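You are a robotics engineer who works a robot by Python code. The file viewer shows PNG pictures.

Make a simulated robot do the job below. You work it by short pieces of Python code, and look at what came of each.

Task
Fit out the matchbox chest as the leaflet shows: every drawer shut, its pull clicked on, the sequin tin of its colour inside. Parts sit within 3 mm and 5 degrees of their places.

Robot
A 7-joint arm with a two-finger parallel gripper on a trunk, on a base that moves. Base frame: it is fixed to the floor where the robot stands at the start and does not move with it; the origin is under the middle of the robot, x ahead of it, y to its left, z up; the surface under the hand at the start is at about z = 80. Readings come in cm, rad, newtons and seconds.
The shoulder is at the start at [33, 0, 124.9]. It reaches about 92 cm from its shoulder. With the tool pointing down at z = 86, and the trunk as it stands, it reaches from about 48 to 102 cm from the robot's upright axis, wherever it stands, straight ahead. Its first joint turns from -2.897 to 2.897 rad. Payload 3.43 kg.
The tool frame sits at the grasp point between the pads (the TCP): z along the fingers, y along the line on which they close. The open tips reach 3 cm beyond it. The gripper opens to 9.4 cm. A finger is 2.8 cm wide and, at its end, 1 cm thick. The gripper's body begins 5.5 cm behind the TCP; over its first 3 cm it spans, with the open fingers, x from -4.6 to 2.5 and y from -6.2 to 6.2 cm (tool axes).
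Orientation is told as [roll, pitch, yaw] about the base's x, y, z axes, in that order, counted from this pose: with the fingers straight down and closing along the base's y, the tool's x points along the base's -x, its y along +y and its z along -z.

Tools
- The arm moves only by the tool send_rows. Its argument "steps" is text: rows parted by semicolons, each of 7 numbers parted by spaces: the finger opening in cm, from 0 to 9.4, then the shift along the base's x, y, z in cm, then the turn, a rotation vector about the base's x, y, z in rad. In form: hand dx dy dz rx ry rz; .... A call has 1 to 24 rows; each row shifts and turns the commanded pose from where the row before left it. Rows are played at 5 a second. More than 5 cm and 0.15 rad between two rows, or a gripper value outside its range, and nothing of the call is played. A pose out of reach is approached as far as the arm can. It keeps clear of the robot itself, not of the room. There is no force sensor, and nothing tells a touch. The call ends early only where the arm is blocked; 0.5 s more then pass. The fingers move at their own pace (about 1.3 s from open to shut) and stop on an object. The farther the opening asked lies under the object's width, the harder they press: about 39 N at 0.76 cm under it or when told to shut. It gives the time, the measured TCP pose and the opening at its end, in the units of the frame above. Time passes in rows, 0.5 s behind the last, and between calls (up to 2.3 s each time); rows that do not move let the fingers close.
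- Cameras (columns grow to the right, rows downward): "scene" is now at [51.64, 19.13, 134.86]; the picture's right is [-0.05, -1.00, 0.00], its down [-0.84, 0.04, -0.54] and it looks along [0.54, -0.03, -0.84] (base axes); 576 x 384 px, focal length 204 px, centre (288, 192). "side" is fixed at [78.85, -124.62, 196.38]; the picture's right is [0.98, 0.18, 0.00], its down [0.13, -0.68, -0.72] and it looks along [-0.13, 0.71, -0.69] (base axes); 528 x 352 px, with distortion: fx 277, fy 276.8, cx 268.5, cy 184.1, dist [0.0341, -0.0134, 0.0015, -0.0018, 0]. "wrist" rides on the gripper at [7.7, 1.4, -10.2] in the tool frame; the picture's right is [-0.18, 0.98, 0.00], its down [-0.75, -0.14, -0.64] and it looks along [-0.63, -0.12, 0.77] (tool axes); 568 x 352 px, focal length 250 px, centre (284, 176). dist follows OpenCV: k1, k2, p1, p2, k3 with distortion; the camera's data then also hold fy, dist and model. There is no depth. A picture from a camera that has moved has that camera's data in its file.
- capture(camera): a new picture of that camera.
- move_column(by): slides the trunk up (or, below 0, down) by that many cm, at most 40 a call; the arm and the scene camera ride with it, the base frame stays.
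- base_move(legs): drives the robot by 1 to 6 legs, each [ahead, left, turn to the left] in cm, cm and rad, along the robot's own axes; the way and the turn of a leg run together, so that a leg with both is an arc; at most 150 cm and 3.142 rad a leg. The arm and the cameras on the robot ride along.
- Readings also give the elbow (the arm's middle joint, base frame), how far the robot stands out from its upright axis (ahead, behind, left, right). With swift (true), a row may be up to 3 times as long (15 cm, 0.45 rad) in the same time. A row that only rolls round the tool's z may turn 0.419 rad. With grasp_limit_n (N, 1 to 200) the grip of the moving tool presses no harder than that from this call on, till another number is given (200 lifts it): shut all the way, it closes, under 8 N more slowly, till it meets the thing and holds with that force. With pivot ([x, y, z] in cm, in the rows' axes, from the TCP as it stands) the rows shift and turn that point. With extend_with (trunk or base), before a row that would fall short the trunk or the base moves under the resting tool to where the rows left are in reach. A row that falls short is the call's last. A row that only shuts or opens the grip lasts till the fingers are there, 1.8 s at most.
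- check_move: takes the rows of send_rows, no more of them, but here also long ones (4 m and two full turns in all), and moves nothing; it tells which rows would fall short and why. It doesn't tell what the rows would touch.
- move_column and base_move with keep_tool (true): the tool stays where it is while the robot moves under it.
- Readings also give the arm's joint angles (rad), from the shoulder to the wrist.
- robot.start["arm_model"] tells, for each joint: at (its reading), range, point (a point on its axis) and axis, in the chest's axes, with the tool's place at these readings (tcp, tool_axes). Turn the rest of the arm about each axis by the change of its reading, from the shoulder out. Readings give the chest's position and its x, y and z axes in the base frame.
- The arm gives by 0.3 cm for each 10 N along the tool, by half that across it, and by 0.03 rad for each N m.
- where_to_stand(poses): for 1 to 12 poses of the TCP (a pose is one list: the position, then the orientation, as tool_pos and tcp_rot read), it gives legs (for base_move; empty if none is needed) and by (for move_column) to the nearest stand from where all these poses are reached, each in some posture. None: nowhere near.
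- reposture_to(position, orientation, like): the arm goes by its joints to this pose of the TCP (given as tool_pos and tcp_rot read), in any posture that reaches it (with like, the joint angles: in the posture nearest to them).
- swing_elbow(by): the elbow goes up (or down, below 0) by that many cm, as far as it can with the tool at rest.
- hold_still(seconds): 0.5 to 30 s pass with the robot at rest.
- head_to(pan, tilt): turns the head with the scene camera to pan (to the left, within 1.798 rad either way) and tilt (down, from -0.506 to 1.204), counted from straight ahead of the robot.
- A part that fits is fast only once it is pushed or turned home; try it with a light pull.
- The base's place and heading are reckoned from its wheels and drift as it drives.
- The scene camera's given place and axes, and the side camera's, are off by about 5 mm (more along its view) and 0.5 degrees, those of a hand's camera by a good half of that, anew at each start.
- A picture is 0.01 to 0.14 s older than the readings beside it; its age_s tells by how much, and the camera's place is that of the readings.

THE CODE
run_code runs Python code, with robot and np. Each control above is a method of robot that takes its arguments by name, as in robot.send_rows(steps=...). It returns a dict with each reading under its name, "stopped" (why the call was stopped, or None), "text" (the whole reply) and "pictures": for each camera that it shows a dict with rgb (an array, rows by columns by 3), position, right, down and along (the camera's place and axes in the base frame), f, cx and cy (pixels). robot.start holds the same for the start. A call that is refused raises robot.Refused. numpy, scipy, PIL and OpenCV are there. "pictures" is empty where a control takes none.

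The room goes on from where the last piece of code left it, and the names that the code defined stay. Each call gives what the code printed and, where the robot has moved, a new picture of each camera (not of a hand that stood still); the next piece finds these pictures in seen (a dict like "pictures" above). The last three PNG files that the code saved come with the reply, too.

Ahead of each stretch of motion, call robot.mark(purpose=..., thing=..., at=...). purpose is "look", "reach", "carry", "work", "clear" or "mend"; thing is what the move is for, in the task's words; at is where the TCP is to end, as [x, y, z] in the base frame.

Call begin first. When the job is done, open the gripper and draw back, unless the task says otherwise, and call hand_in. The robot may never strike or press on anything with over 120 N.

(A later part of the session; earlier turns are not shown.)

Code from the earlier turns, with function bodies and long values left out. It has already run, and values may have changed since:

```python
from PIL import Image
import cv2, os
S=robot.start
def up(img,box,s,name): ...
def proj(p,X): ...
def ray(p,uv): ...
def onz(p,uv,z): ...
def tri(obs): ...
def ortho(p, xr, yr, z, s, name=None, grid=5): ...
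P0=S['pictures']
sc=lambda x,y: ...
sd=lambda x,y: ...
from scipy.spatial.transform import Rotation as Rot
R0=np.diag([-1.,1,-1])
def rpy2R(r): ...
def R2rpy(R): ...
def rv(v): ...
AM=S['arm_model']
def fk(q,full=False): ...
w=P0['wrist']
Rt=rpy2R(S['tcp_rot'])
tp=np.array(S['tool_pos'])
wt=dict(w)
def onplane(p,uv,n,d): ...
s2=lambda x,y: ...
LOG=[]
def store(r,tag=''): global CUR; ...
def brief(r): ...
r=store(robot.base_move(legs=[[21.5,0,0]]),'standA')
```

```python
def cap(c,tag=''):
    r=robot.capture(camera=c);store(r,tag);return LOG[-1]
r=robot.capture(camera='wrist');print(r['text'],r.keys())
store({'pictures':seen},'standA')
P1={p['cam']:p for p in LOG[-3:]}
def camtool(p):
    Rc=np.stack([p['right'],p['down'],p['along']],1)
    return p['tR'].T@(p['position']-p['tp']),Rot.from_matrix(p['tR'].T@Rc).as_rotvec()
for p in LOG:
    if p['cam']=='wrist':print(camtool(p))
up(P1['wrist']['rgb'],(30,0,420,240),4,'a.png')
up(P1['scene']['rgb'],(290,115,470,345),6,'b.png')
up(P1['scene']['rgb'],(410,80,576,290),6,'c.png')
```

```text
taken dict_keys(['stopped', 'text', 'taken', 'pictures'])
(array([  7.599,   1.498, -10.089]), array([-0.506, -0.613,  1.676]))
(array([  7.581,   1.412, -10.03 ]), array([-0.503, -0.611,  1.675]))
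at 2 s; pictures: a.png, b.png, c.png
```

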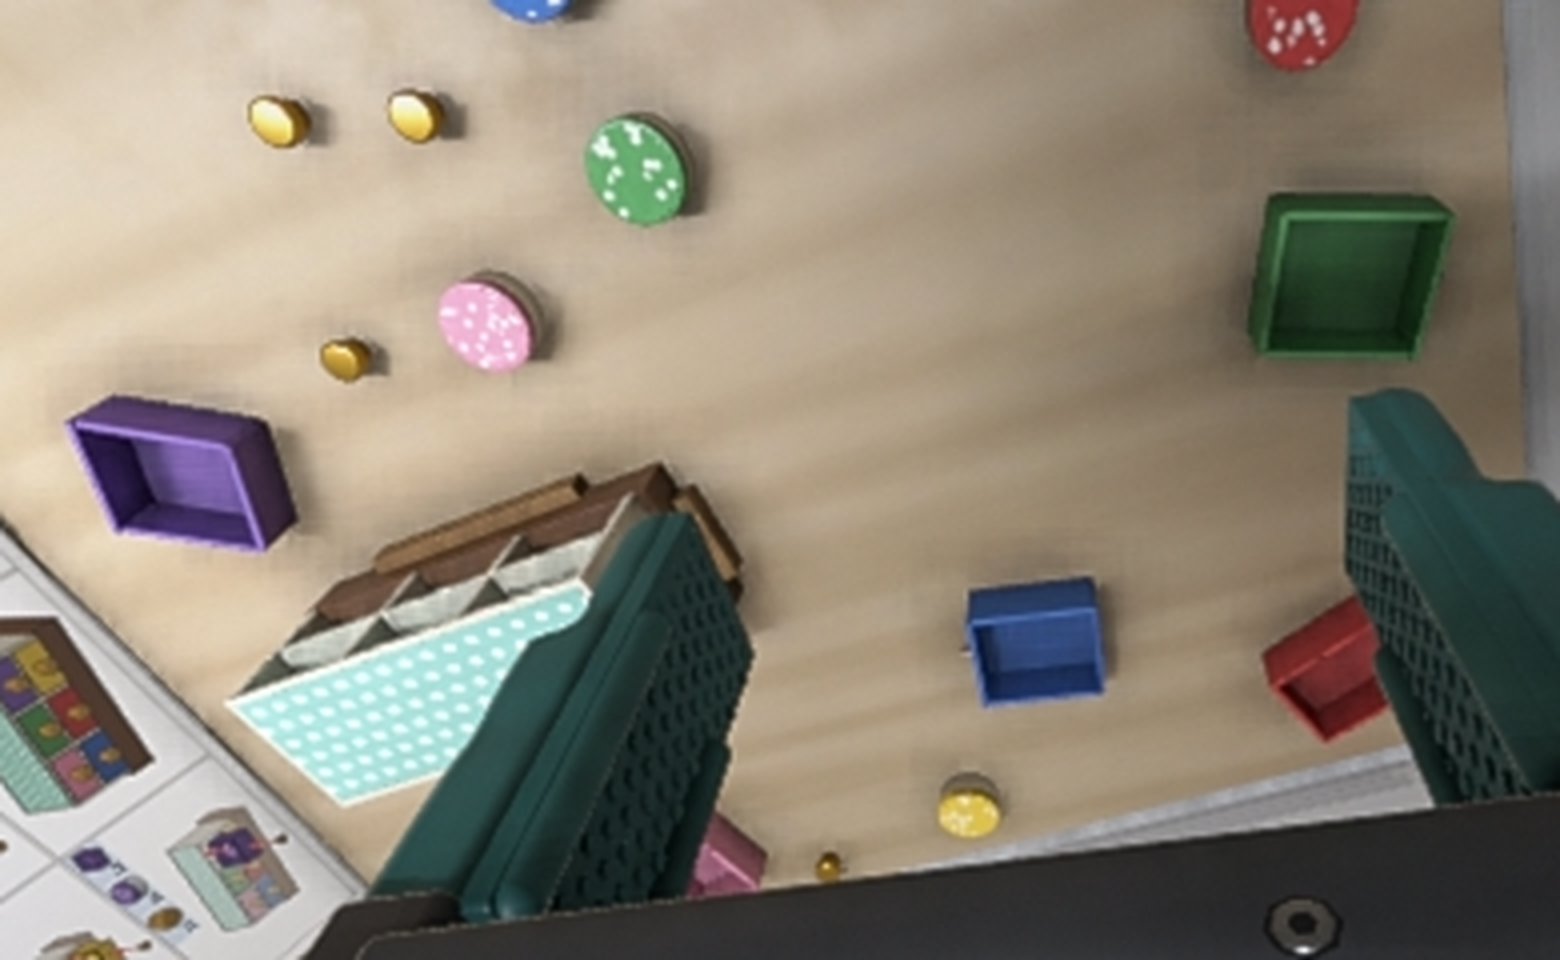

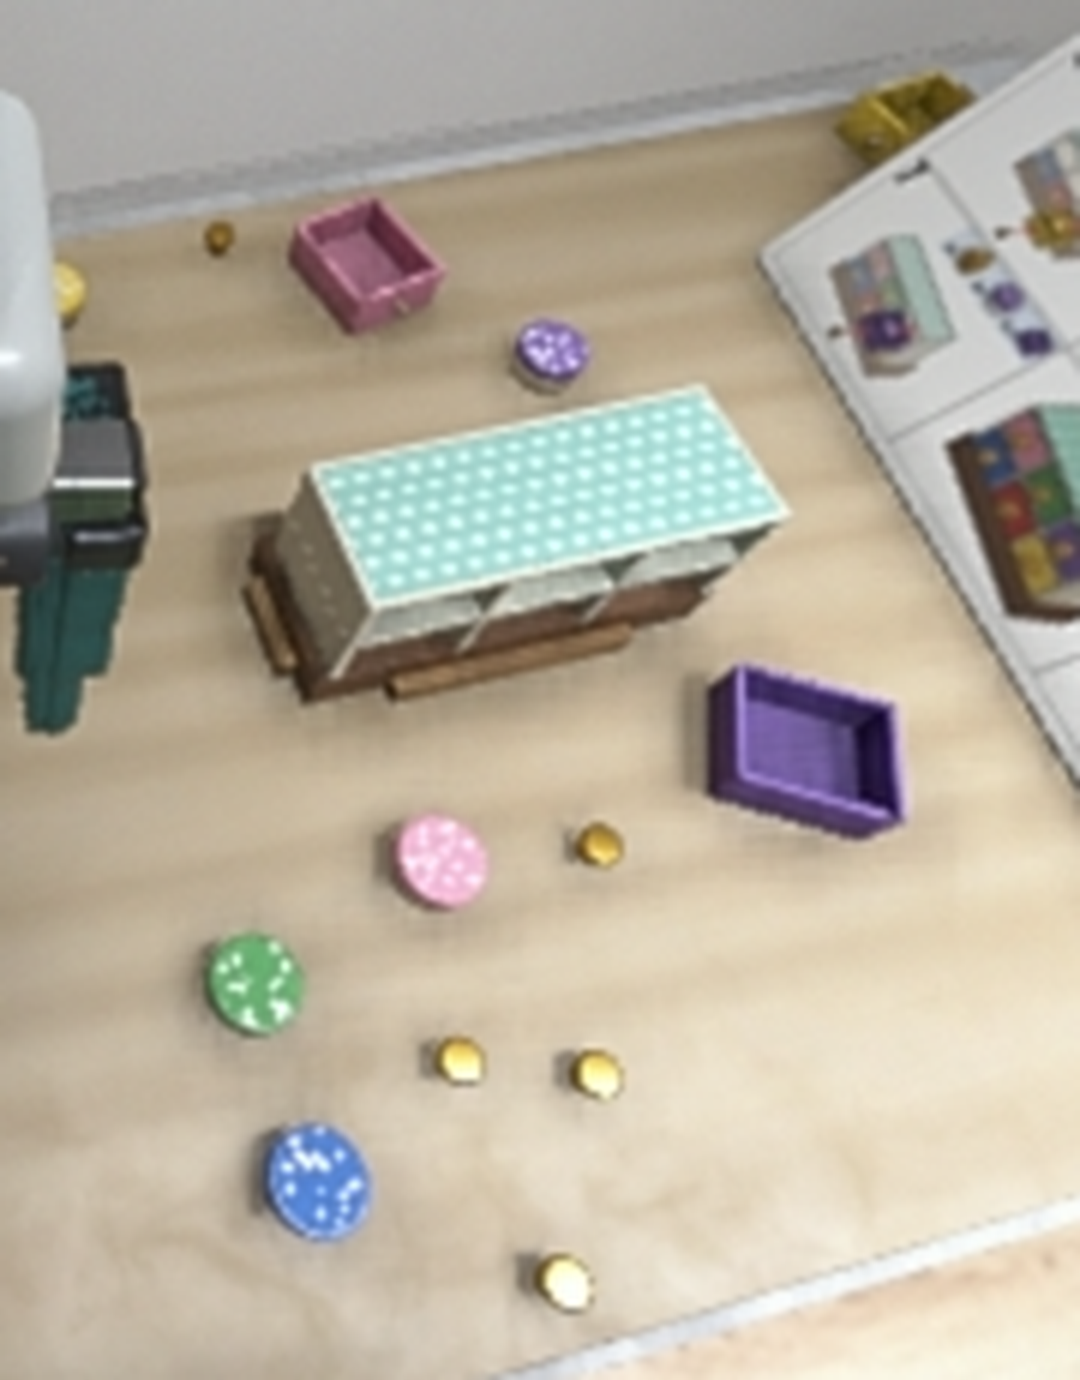

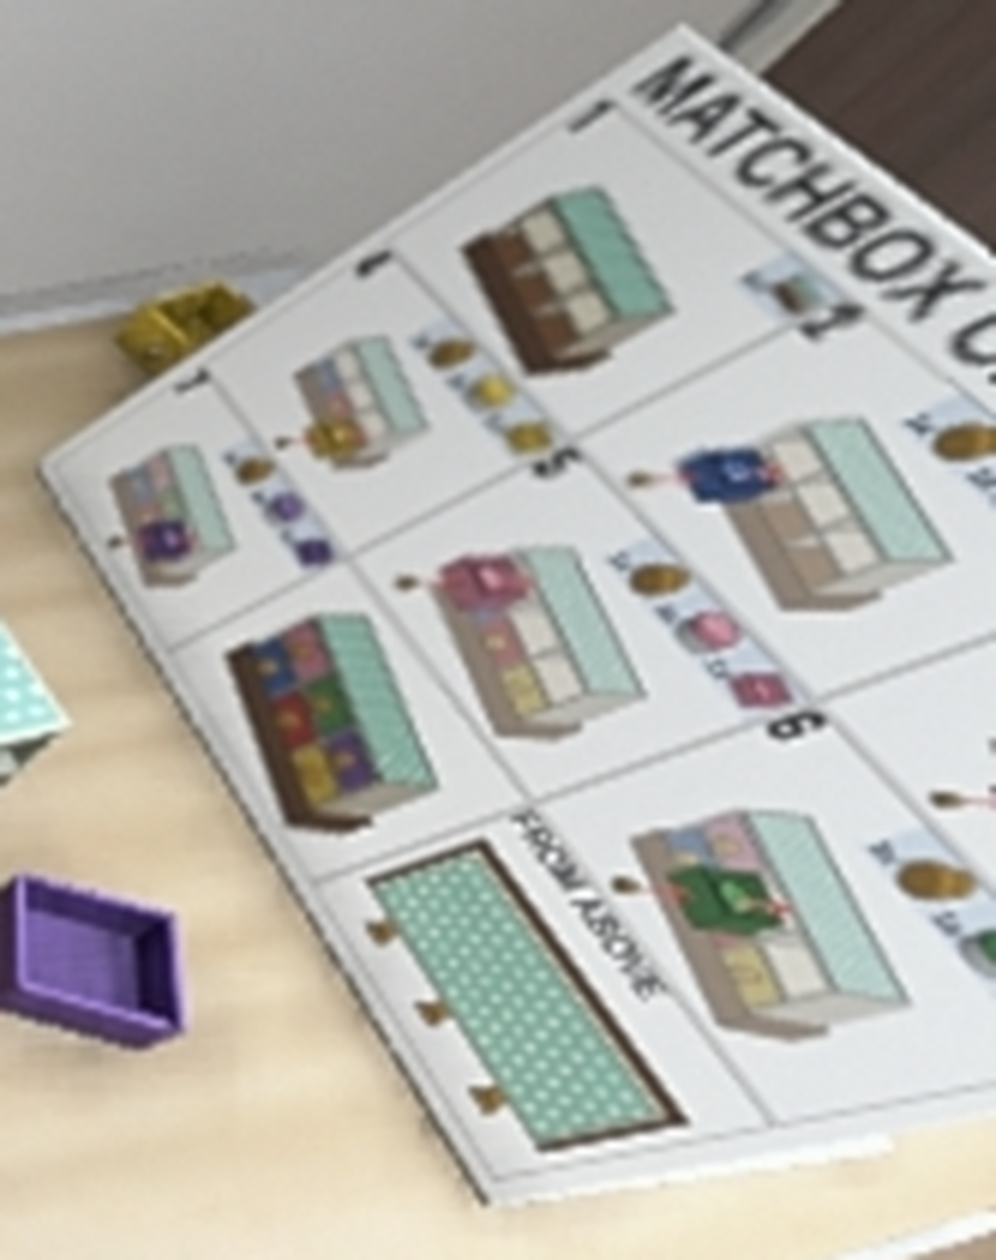

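```python
from scipy.spatial.transform import Slerp
from scipy.interpolate import PchipInterpolator
import shutil;print(shutil.which('gcc'),os.cpu_count())
try:
    import numba;print('numba')
except Exception as e:print(e)
def Rz(a):return rv([0,0,a])
def Ry(a):return rv([0,a,0])
def Rx(a):return rv([a,0,0])
D=np.radians
def ori(yaw,pitch=0):   # deg; pitch>0: fingers point forward
    return Rz(D(yaw))@Ry(-D(pitch))@R0
CMD={'p':np.array(CUR['tool_pos']),'R':rpy2R(CUR['tcp_rot']),'g':9.4}
def mkrows(wps,step=4.0,astep=0.13,start=None,ease=True):
    st=start or CMD
    P=[st['p']];Rs=[st['R']];G=[st['g']]
    for p,R,g in wps:
        P.append(np.array(p,float) if p is not None else P[-1]);Rs.append(R if R is not None else Rs[-1]);G.append(g if g is not None else G[-1])
    L=[0]
    for i in range(1,len(P)):
        L.append(L[-1]+max(np.linalg.norm(P[i]-P[i-1])/step,Rot.from_matrix(Rs[i]@Rs[i-1].T).magnitude()/astep,1e-3))
    L=np.array(L);sl=Slerp(L,Rot.from_matrix(np.array(Rs)))
    pf=PchipInterpolator(L,np.array(P)) if len(P)>2 else (lambda s:P[0]+np.outer(s/L[-1],P[1]-P[0]))
    n=int(np.ceil(L[-1]))+(1 if ease and L[-1]>1.5 else 0)
    while True:
        w=np.ones(n)
        if ease and n>2:w[0]=.6;w[-1]=.45
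        s=np.minimum(np.cumsum(w)/w.sum()*L[-1],L[-1])
        pp=np.vstack([P[0],pf(s)]);RR=np.concatenate([[Rs[0]],sl(s).as_matrix()]);gg=np.interp(s,L,G)
        dp=np.diff(pp,axis=0);dr=np.array([Rot.from_matrix(RR[i+1]@RR[i].T).as_rotvec() for i in range(n)])
        if np.linalg.norm(dp,axis=1).max()<=4.9 and np.linalg.norm(dr,axis=1).max()<=.148:break
        n+=1
    return [dict(g=gg[i],dp=dp[i],dr=dr[i],p=pp[i+1],R=RR[i+1]) for i in range(n)]
def txt(rows):return '; '.join('%.2f %.3f %.3f %.3f %.5f %.5f %.5f'%(r['g'],*r['dp'],*r['dr']) for r in rows)
def check(rows):
    if len(rows)>24:
        k=int(np.ceil(len(rows)/24));idx=list(range(k-1,len(rows),k))
        if idx[-1]!=len(rows)-1:idx.append(len(rows)-1)
        p,R=CMD['p'],CMD['R'];out=[]
        for i in idx:
            r=rows[i];out.append(dict(g=r['g'],dp=r['p']-p,dr=Rot.from_matrix(r['R']@R.T).as_rotvec()));p,R=r['p'],r['R']
        rows=out
    return robot.check_move(steps=txt(rows))['text']
def play(rows,tag='',**kw):
    for i in range(0,len(rows),24):
        ch=rows[i:i+24]
        r=robot.send_rows(steps=txt(ch),**kw);store(r,tag)
        CMD.update(p=ch[-1]['p'].copy(),R=ch[-1]['R'].copy(),g=ch[-1]['g'])
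        e=np.array(r['tool_pos'])-CMD['p'];er=Rot.from_matrix(rpy2R(r['tcp_rot'])@CMD['R'].T).as_rotvec()
        if r['stopped'] or np.linalg.norm(e)>1:
            print('!!!',r['text']);break
    brief(r);print(' err',e,er,'rows',len(rows))
    return r
w1=lambda x,y:np.array([x,y])/4+[30,0]-.5
s1=lambda x,y:np.array([x,y])/6+[290,115]-.5
for n,a,b in [('green',(637,170),(255,982)),('pink',(485,326),(441,859)),('pull',(277,123),(598,1074)),('pull',(413,117),(461,1060)),('pull',(343,360),(601,844)),('TFR',(228,704),(790,513)),('TBR',(342,805),(703,385)),('TFL',(588,584),(376,607))]:
    print(n,*tri([(P1['wrist'],w1(*a)),(P1['scene'],s1(*b))]))
print('blue tin',*tri([(P0['wrist'],np.array([536,311])/2.5-.5),(P1['scene'],s1(318,1181))]))
print('blue tin',*tri([(P0['scene'],sc(347,808)),(P1['scene'],s1(318,1181))]))
print('green tin',*tri([(P0['wrist'],np.array([579,383])/2.5-.5),(P1['wrist'],w1(637,170))]))
for uv in[(970,622),(1097,609),(1104,692),(984,706)]:print(onz(P1['wrist'],w1(*uv),83.5))
for uv in[(1270,212),(1453,214),(1417,358),(1262,354)]:print(onz(P1['wrist'],w1(*uv),83.5))
```

```text
None 2
No module named 'numba'
green [80.991  7.717 81.483] [array([0.2, 0.9]), array([0. , 0.5])]
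pink [85.093 -0.48  83.197] [array([0.2, 0.5]), array([0. , 0.3])]
pull [76.812 -4.685 82.559] [array([0.3, 1. ]), array([0. , 0.6])]
pull [77.608  0.348 82.242] [array([0.3, 1. ]), array([0. , 0.6])]
pull [85.36  -7.406 83.04 ] [array([0.2, 0.6]), array([0.1, 0.4])]
TFR [ 95.497 -14.183  92.813] [array([-0.,  0.]), array([-0., -0.])]
TBR [101.781 -12.88   93.024] [array([-0.1, -0.1]), array([-0.1, -0.1])]
TFL [93.733  2.324 90.298] [array([-0.9, -1.3]), array([-0.4, -1. ])]
blue tin [74.054  6.935 82.575] [array([-0.9, -0. ]), array([-0.8, -0.3])]
blue tin [74.001  6.847 82.299] [array([ 0.5, -0.1]), array([-0.6,  0.1])]
green tin [80.588  8.541 83.502] [array([-0.2,  0.1]), array([ 0.2, -0. ])]
[103.491  16.497  83.5  ]
[103.893  23.062  83.5  ]
[109.392  22.701  83.5  ]
[109.164  16.042  83.5  ]
[86.547 32.248 83.5  ]
[87.941 39.296 83.5  ]
[93.55 38.29 83.5 ]
[92.153 31.768 83.5  ]
at 2 s; pictures: none, as the robot has not moved
```

```python
rows=mkrows([([73.8,7.6,96],ori(-3),6.5)])
print(check(rows),len(rows))
robot.mark(purpose='reach',thing='blue sequin tin',at=[73.5,7.3,85])
r=play(rows,'btin1');print(r['pictures'].keys(),r['text'])
```

```text
every row is in reach 8
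t 4.9 pos [73.87, 7.59, 96.06] rot [-0.002, 0.002, -0.054] gap 6.97 stopped None 
 q [-1.593, 1.349, 1.803, 2.517, -1.258, -1.616, -0.892] elbow [57.06, 36.01, 116.2] base [20.74, -0.03, -0.003] chest [53.94, -0.04, 125.08]
 err [ 0.07 -0.01  0.06] [-0.002  0.002 -0.002] rows 8
dict_keys([]) time: 4.9
tool_pos: [73.87, 7.59, 96.06]
tcp_rot: [-0.002, 0.002, -0.054]
finger_gap: 6.97
joint angles: [-1.593, 1.349, 1.803, 2.517, -1.258, -1.616, -0.892]
elbow: [57.06, 36.01, 116.2]
joints allow a turn about the tool's z of: [0.698, -2.269]
trunk travel left (down, up): [-44.4, 16.6]
robot x, y, heading: [20.74, -0.03, -0.003]
stands out: [62.8, 45.0, 43.9, 29.0]
chest position: [53.94, -0.04, 125.08]
chest axes: [[1.0, -0.0017, -0.0001], [0.0017, 1.0, -0.0001], [0.0001, 0.0001, 1.0]]
head pan, tilt: [-0.052, 1.002]
at 5 s; pictures: scene, wrist, side
```

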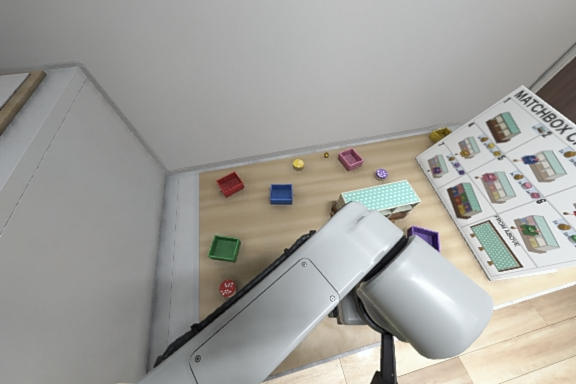

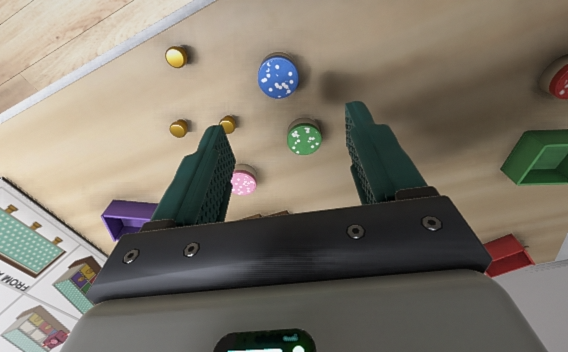

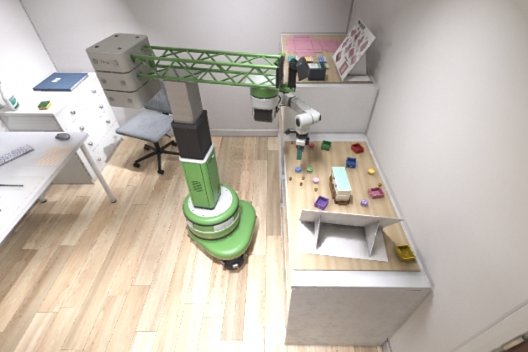

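```python
def keep(tag):
    store({'pictures':seen},tag);n=len(seen)
    d={p['cam']:p for p in LOG[-n:]};print({k:v['id'] for k,v in d.items()});return d
P2=keep('btin1')
def zoom(p,box,s,name=None,pts=None,segs=None,gamma=1.0,ticks=True):
    x0,y0,x1,y1=[int(b) for b in box]
    M=np.array([[s,0,(0.5-x0)*s-.5],[0,s,(0.5-y0)*s-.5]],float)
    src=p['rgb'] if gamma==1 else (255*(p['rgb']/255.)**gamma).astype(np.uint8)
    im=cv2.warpAffine(src,M,(int((x1-x0)*s),int((y1-y0)*s)),flags=cv2.INTER_CUBIC)
    f=lambda uv:tuple(int(round(c*16)) for c in (M[:,:2]@np.asarray(uv)+M[:,2]))
    if ticks:
        st=10 if s>=5 else 20
        for x in range(-(-x0//st)*st,x1,st):
            c=int((x+.5-x0)*s);cv2.line(im,(c,0),(c,6),(255,0,0),1);cv2.putText(im,str(x),(c-12,18),0,.38,(255,0,0),1)
        for y in range(-(-y0//st)*st,y1,st):
            c=int((y+.5-y0)*s);cv2.line(im,(0,c),(6,c),(255,0,0),1);cv2.putText(im,str(y),(8,c+4),0,.38,(255,0,0),1)
    for a,b in (segs if segs is not None else []):
        if np.abs([a,b]).max()<5000:cv2.line(im,f(a),f(b),(255,0,255),1,cv2.LINE_AA,4)
    for a in (pts if pts is not None else []):
        if np.abs(a).max()<5000:cv2.circle(im,f(a),20,(255,40,0),-1,cv2.LINE_AA,4)
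    if name:Image.fromarray(im).save(name)
    return im
zoom(P2['wrist'],(150,30,410,220),6,'a.png',gamma=.8)
zoom(P2['scene'],(200,140,400,310),7,'b.png')
print(camtool(P2['wrist']),P2['wrist']['age_s'])
```

```text
{'scene': 6, 'wrist': 7, 'side': 8}
(array([  8.006,   1.351, -10.117]), array([-0.505, -0.612,  1.677])) 0.043
at 5 s; pictures: a.png, b.png
```

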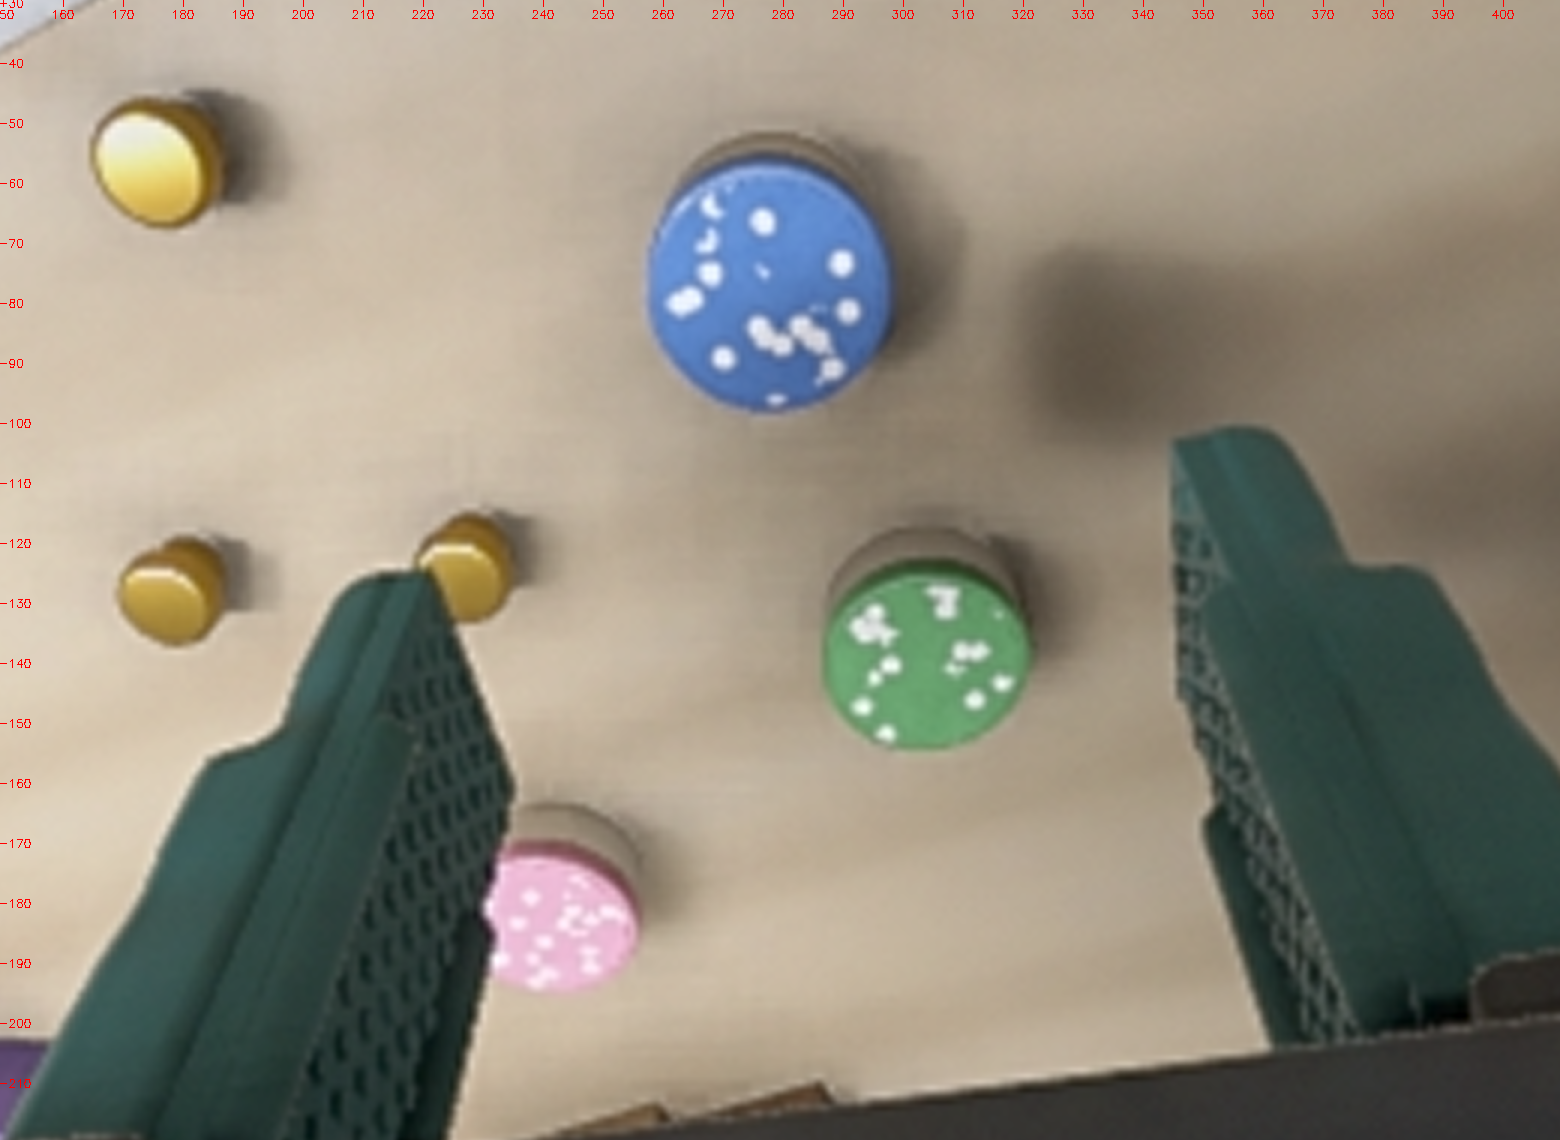

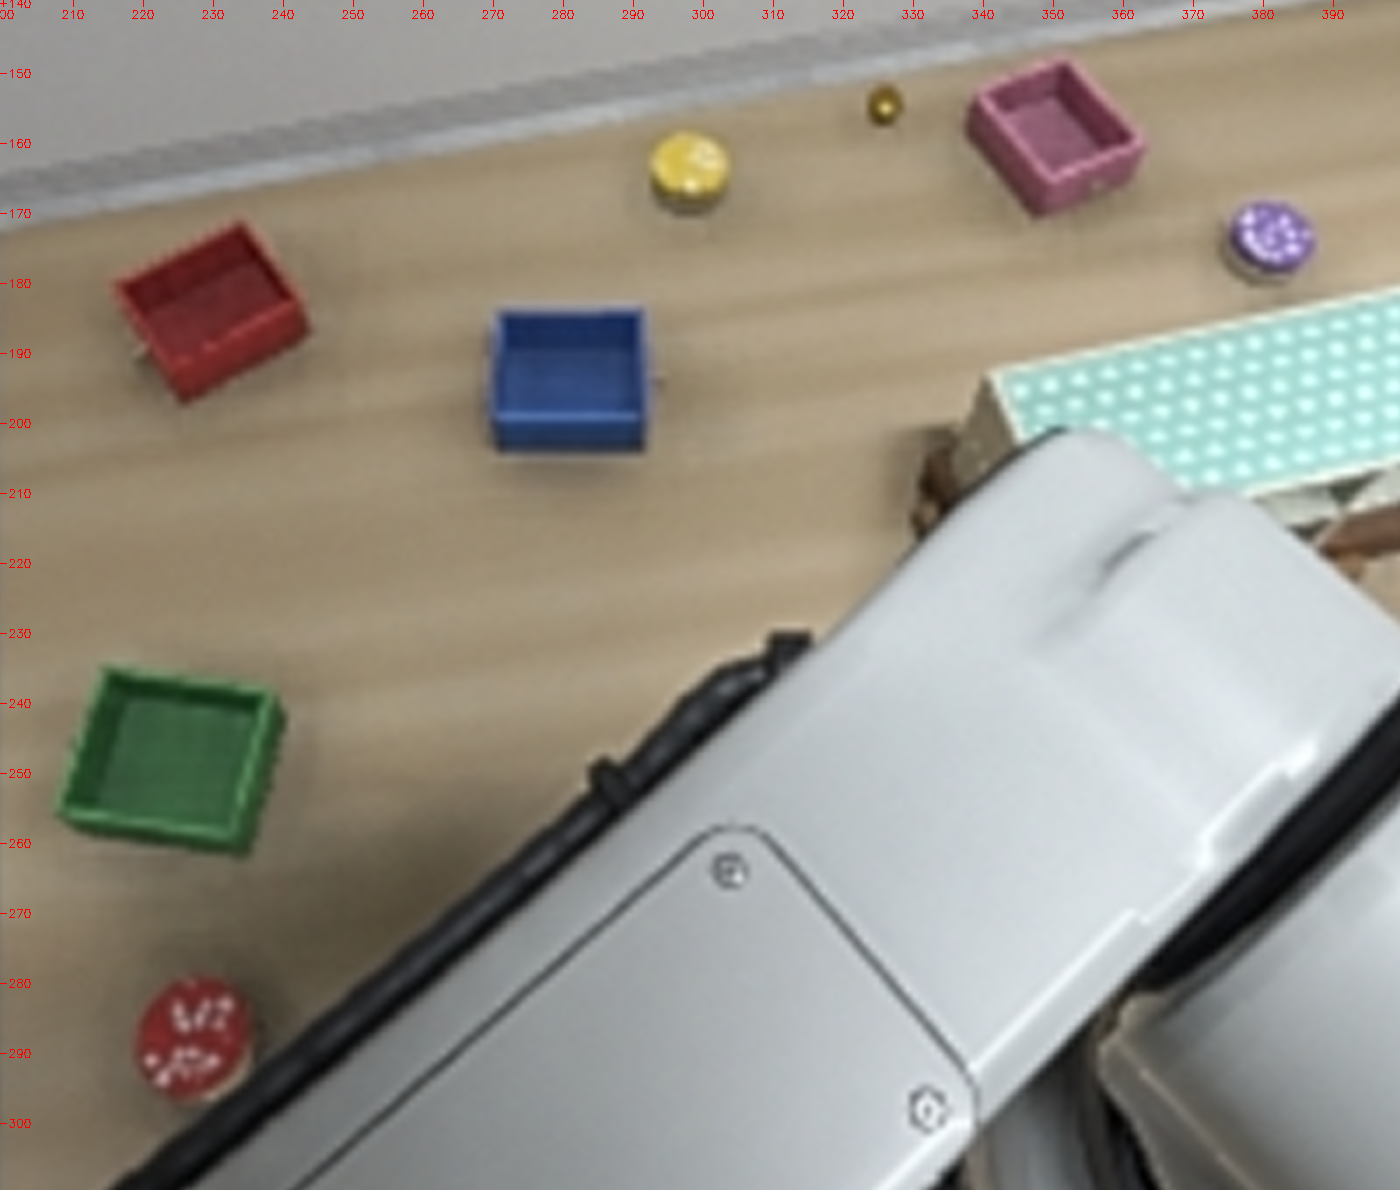

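```python
for p in LOG:
    if p['cam']!='side':print(p['id'],p['cam'],p['position'],p['along'],p['right'],p['tp'],p['chest'],p['base'])
c=robot.capture(camera='wrist')['pictures']['wrist'];print(c['position'],c['along'],c['age_s'],np.abs(c['rgb'].astype(int)-P2['wrist']['rgb']).mean())
for p in LOG:
    if p['cam']=='wrist':print(fk(p['q'])[0]+p['chest'],p['tp'])
```

```text
0 scene [ 51.64  19.13 134.86] [ 0.538 -0.028 -0.843] [-0.052 -0.999  0.   ] [ 61.22  23.22 115.94] [33.02, -0.07, 124.85] [0.03, 0.1, -0.002]
1 wrist [ 53.63  24.69 126.04] [ 0.632 -0.118 -0.766] [0.184 0.983 0.   ] [ 61.22  23.22 115.94] [33.02, -0.07, 124.85] [0.03, 0.1, -0.002]
3 scene [ 72.66  18.96 134.86] [ 0.537 -0.029 -0.843] [-0.054 -0.999  0.   ] [ 82.25  23.09 115.91] [54.0, -0.11, 124.87] [20.79, -0.03, -0.003]
4 wrist [ 74.68  24.49 125.95] [ 0.63  -0.119 -0.768] [ 0.184  0.983 -0.001] [ 82.25  23.09 115.91] [54.0, -0.11, 124.87] [20.79, -0.03, -0.003]
6 scene [ 72.59  18.96 135.15] [ 0.538 -0.029 -0.843] [-0.054 -0.999  0.   ] [73.87  7.59 96.06] [53.94, -0.04, 125.08] [20.74, -0.03, -0.003]
7 wrist [ 65.97   9.39 106.19] [ 0.623 -0.156 -0.767] [ 0.238  0.971 -0.004] [73.87  7.59 96.06] [53.94, -0.04, 125.08] [20.74, -0.03, -0.003]
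[ 65.97   9.39 106.19] [ 0.623 -0.156 -0.767] 0.043 15.24246425522834
[ 61.28   23.103 115.985] [ 61.22  23.22 115.94]
[ 82.26   23.063 116.005] [ 82.25  23.09 115.91]
[73.751  7.602 96.021] [73.87  7.59 96.06]
at 5 s; pictures: none, as the robot has not moved
```

```python
print(robot.check_move(steps='6.5 0 0 -1 0 0 0'))
r=store(robot.hold_still(seconds=0.5));brief(r)
c2=cap('wrist','btin1b');print(c2['position'],c2['along'],camtool(c2),fk(c2['q'])[0]+c2['chest'])
print(c['rgb'].mean((0,1)),c2['rgb'].mean((0,1)),P2['wrist']['rgb'].mean((0,1)))
Image.fromarray(np.vstack([P2['wrist']['rgb'],c['rgb'],c2['rgb']])).save('a.png')
```

```text
{'stopped': None, 'text': 'every row is in reach', 'every row is in reach': '', 'pictures': {}}
t 5.4 pos [73.87, 7.6, 96.05] rot [-0.002, 0.002, -0.054] gap 6.49 stopped None 
 q [-1.593, 1.349, 1.803, 2.517, -1.258, -1.616, -0.89] elbow [57.06, 36.01, 116.2] base [20.74, -0.03, -0.003] chest [53.94, -0.04, 125.08]
[ 65.98   9.4  106.19] [ 0.623 -0.156 -0.767] (array([  7.996,   1.351, -10.127]), array([-0.504, -0.612,  1.676])) [73.751  7.602 96.021]
[142.809 135.209 121.783] [131.872 124.716 112.274] [126.594 119.741 107.739]
at 5 s; pictures: scene, wrist, side, a.png
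```

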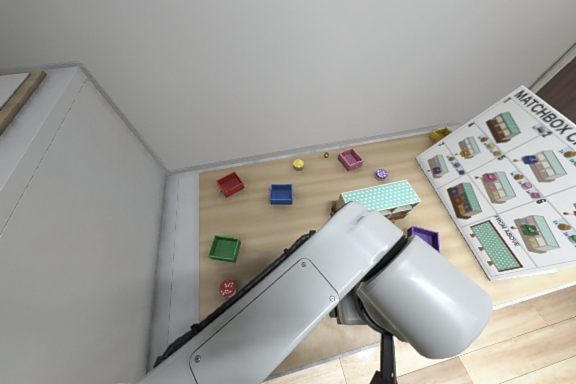

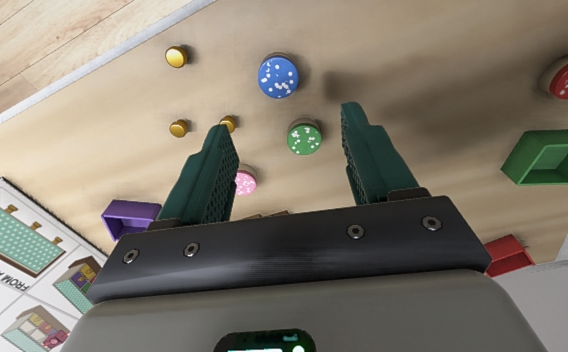

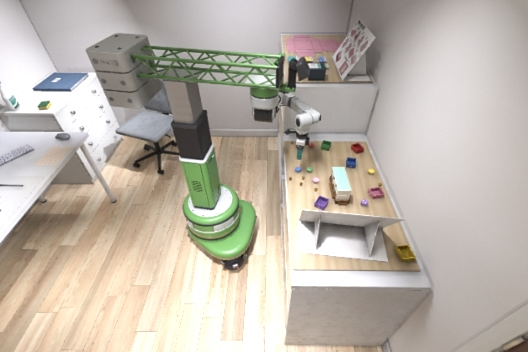

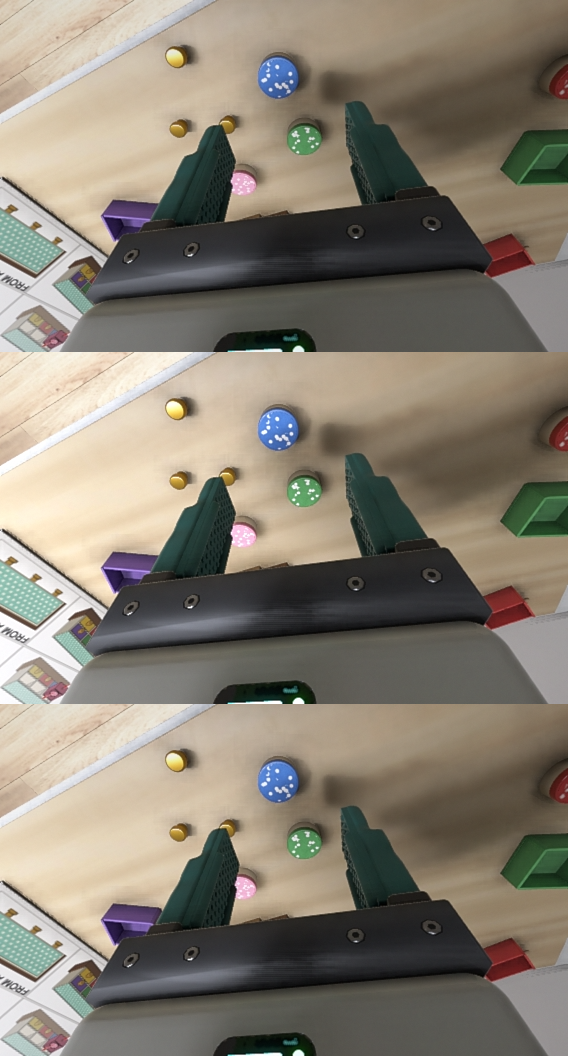

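```python
from scipy.ndimage import map_coordinates,gaussian_filter
import scipy.sparse as sp
c2['cmd']=(CMD['p'].copy(),CMD['R'].copy())
RC0=rv([-0.5045,-0.612,1.676]);TC0=np.array([7.7,1.4,-10.15])
V={}  # parameter values
PRI={} # priors (mean,sigma)
def setp(n,v,s=None):
    V[n]=float(v)
    if s is not None:PRI[n]=(float(v),s)
for k in'xyz':setp('c.'+k,0,.3);setp('c.r'+k,0,.006)
def fuse(p):
    Rc=np.stack([p['right'],p['down'],p['along']],1);Rcam=Rot.from_matrix(Rc@RC0.T).as_matrix()
    f,fR=fk(p['q']);fR=Rot.from_matrix(fR).as_matrix()
    Rm=Rot.from_matrix([p['tR'],Rcam]).mean().as_matrix()
    pc=p['position']-Rm@TC0
    return .55*p['tp']+.25*pc+.2*(f+p['chest']),Rm
def toolpose(p,V):
    if 'fp' not in p:p['fp'],p['fR']=fuse(p)
    i='v%d.'%p['id']
    if i+'x' not in V:
        for k in'xyz':setp(i+k,0,.06);setp(i+'r'+k,0,.0015)
        V=globals()['V']
    return p['fp']+[V[i+k] for k in'xyz'],rv([V[i+'r'+k] for k in'xyz'])@p['fR']
def cam(p,W=None):
    W=W or V
    if p['cam']!='wrist':return p
    t,R=toolpose(p,W)
    Rc=R@rv([W['c.rx'],W['c.ry'],W['c.rz']])@RC0
    return dict(position=t+R@(TC0+[W['c.x'],W['c.y'],W['c.z']]),right=Rc[:,0],down=Rc[:,1],along=Rc[:,2],f=p['f'],cx=p['cx']+W.get('c.cx',0),cy=p['cy']+W.get('c.cy',0),rgb=p['rgb'])
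setp('c.cx',-.5,.3);setp('c.cy',-.5,.3)
ims=[]
for p in(LOG[1],c2):
    ims.append(np.hstack([zoom(p,(180,115,250,195),10,gamma=.55),zoom(p,(330,90,400,170),10,gamma=.55)]))
Image.fromarray(ims[0]).save('a.png');Image.fromarray(ims[1]).save('b.png')
zoom(c2,(90,180,500,300),3.8,'c.png',gamma=.55);print(c2['id'])
```

```text
9
at 5 s; pictures: a.png, b.png, c.png
```

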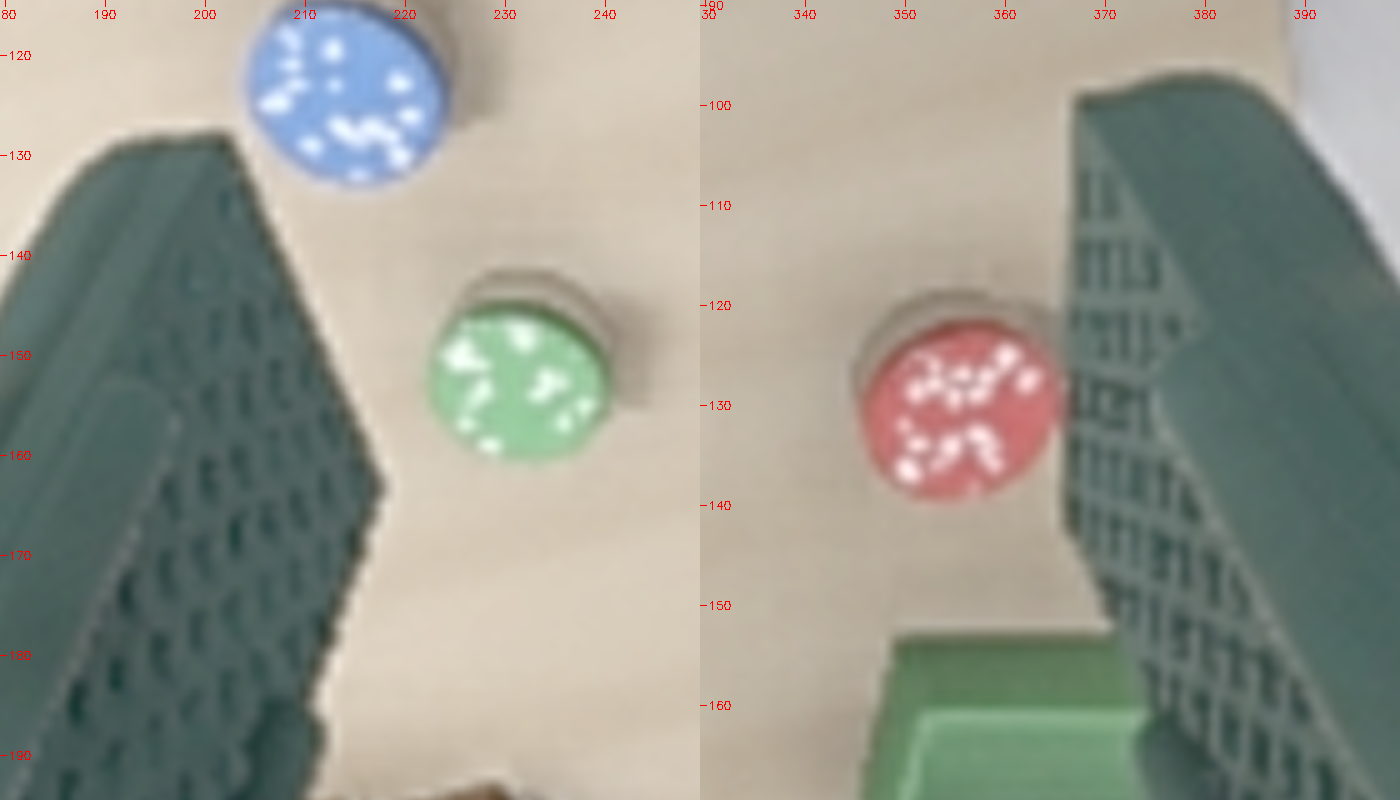

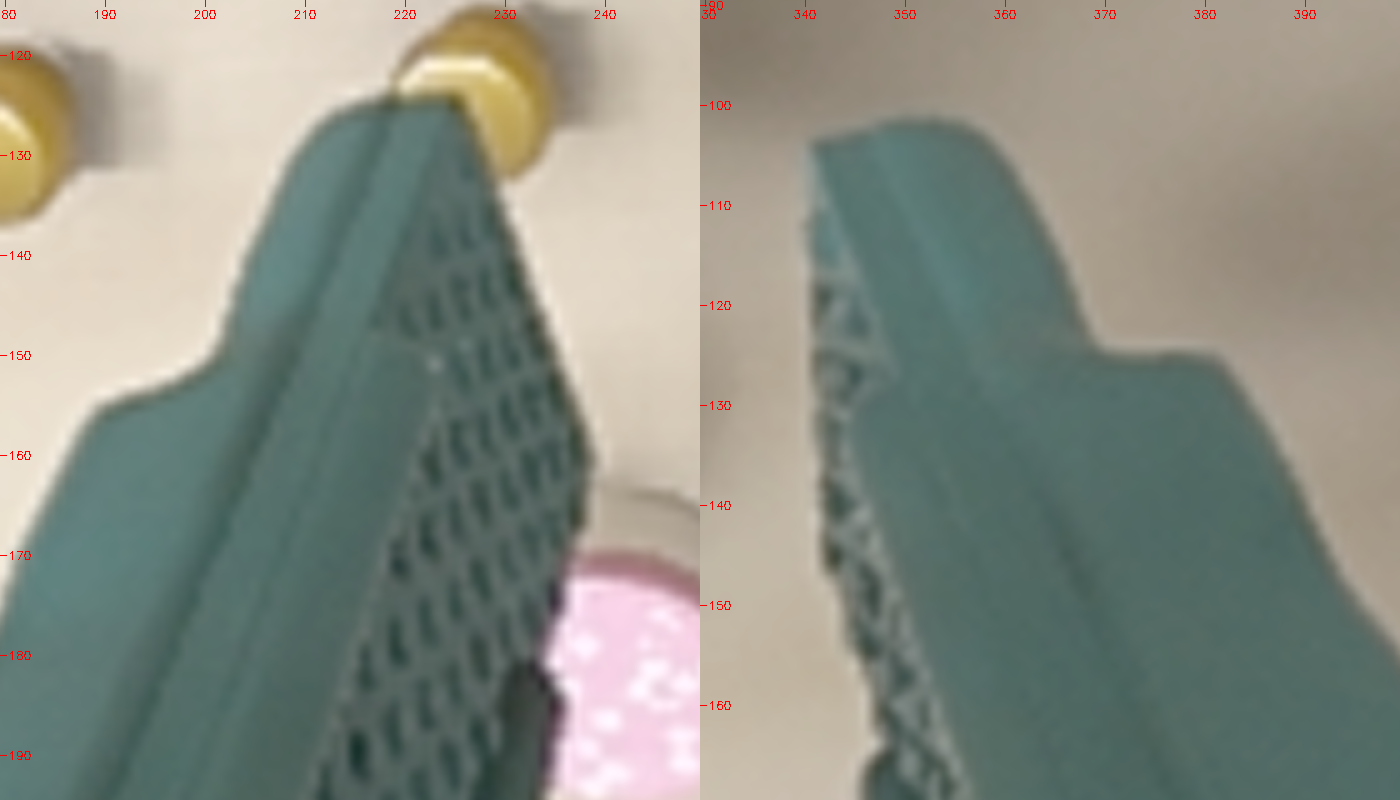

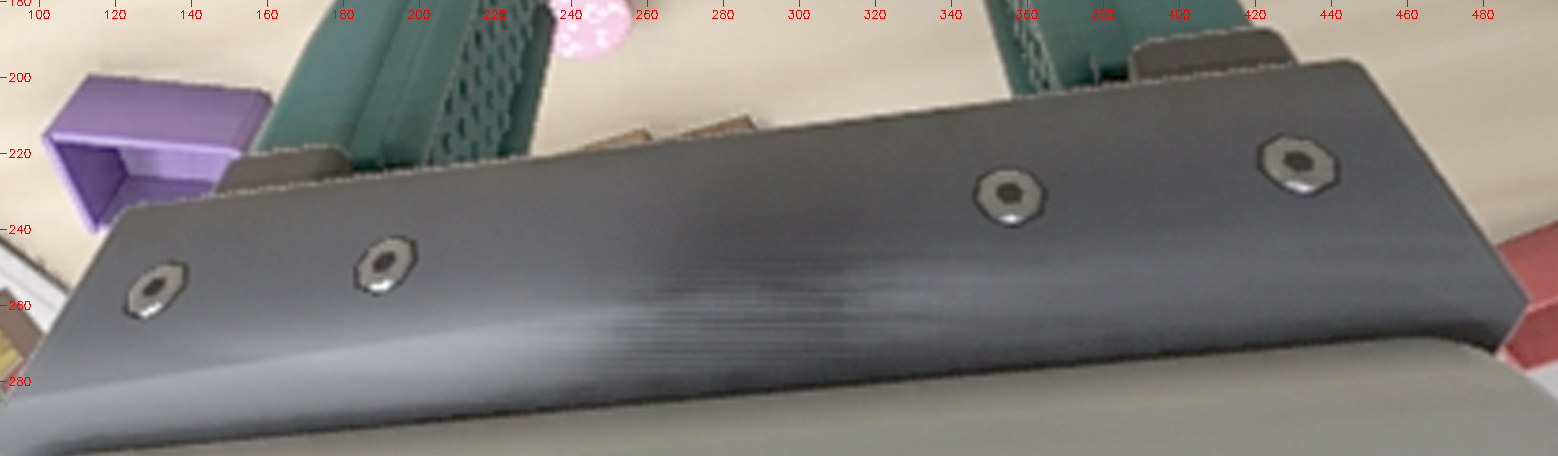

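```python
class Track(dict):
    def __getitem__(s,k):s.used.add(k);return dict.__getitem__(s,k)
    def get(s,k,d=None):s.used.add(k);return dict.get(s,k,d)
def solve(terms,free,iters=6,verbose=True,huber=1.5):
    # terms: list of f(W)->residuals in sigmas; free: predicate or list
    for f in terms:f(V)
    used=[]
    for f in terms:
        W=Track(V);W.used=set();f(W);used.append(W.used)
    isfree=free if callable(free) else (lambda n:any(n.startswith(a) for a in free))
    names=sorted(n for n in set().union(*used) if n in V and isfree(n));ix={n:i for i,n in enumerate(names)}
    for it in range(iters):
        H=np.zeros((len(names),)*2);g=np.zeros(len(names));tot=[]
        for f,u in zip(terms,used):
            r=f(V);tot.append(r);ns=[n for n in u if n in ix]
            if not ns or not len(r):continue
            J=np.zeros((len(r),len(ns)))
            for j,n in enumerate(ns):
                v=V[n];V[n]=v+1e-5;J[:,j]=(f(V)-r)/1e-5;V[n]=v
            w=1/(1+(r/huber/1.5)**2) if it>0 or huber>5 else 1/np.maximum(1,np.abs(r)/huber)
            ii=[ix[n] for n in ns];H[np.ix_(ii,ii)]+=J.T@(J*w[:,None]);g[ii]+=J.T@(w*r)
        for n in names:
            m,s=PRI.get(n,(V[n],30));H[ix[n],ix[n]]+=1/s**2;g[ix[n]]+=(V[n]-m)/s**2
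        d=-np.linalg.solve(H,g)
        for n in names:V[n]+=d[ix[n]]
    sd=np.sqrt(np.diag(np.linalg.inv(H)));SD.update({n:sd[ix[n]] for n in names})
    if verbose:
        a=np.concatenate([f(V) for f in terms]);print('n',len(a),'rms',np.sqrt((a**2).mean()).round(2),'med',np.median(np.abs(a)).round(2))
SD={}
def show(*pre):
    for a in pre:print('  '.join('%s=%.3f(%.3f)'%(n,V[n],SD.get(n,0)) for n in V if n.startswith(a)))
def camT(W):
    Rc=rv([W['c.rx'],W['c.ry'],W['c.rz']])@RC0
    return dict(position=TC0+[W['c.x'],W['c.y'],W['c.z']],right=Rc[:,0],down=Rc[:,1],along=Rc[:,2],f=249.8,cx=284+W['c.cx'],cy=176+W['c.cy'])
setp('f.z',3.0,.05);setp('f.w',1.35,.1);setp('f.x',0,.03);setp('f.g',0,.05)
for n,v in dict(x=2.3,z=-6.5,a=2,b=4).items():setp('s.'+n,v,2)
def fingterm(gap,uv,sig=.5):
    uv=np.array(uv,float)
    def f(W):
        h=gap/2+W['f.g'];a=W['f.x']+W['f.w'];b=W['f.x']-W['f.w'];z=W['f.z']
        return np.nan_to_num((proj(camT(W),[[a,-h,z],[b,-h,z],[a,h,z],[b,h,z]])-uv).ravel()/sig)
    return f
scr=np.array([(155,288),(385,264),(1010,193),(1298,161)])/3.8+[90,180]-.5
def scrterm(W):return (proj(camT(W),[[W['s.x'],y,W['s.z']] for y in(-W['s.b'],-W['s.a'],W['s.a'],W['s.b'])])-scr).ravel()/.4
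FT=[fingterm(9.44,[(202.3,127.8),(218,163.5),(366.9,99.2),(365.8,142)]),fingterm(6.49,[(225.5,124),(238.9,160.5),(340.3,104),(342,146.3)])]
solve(FT,['c.','f.']);show('c.','f.')
for f in FT:print(f(V)*.5)
solve([scrterm],['s.'],iters=10);show('s.');print(scrterm(V)*.4)
```

```text
n 16 rms 0.77 med 0.64
c.x=-0.008(0.104)  c.rx=0.002(0.005)  c.y=-0.027(0.088)  c.ry=0.001(0.006)  c.z=0.022(0.129)  c.rz=-0.002(0.003)  c.cx=-0.510(0.299)  c.cy=-0.497(0.299)
f.z=2.999(0.049)  f.w=1.373(0.018)  f.x=0.000(0.030)  f.g=0.062(0.035)
[-0.441 -0.139  0.014  0.473  0.325  0.384  0.138 -0.199]
[ 0.153 -0.379  0.56   0.259 -0.388  0.221 -0.314 -0.864]
n 8 rms 0.78 med 0.53
s.x=2.389(0.021)  s.z=-6.224(0.016)  s.a=2.190(0.011)  s.b=3.989(0.016)
[ 0.065 -0.345 -0.139 -0.566 -0.05   0.284  0.114  0.474]
at 5 s; pictures: none, as the robot has not moved
```

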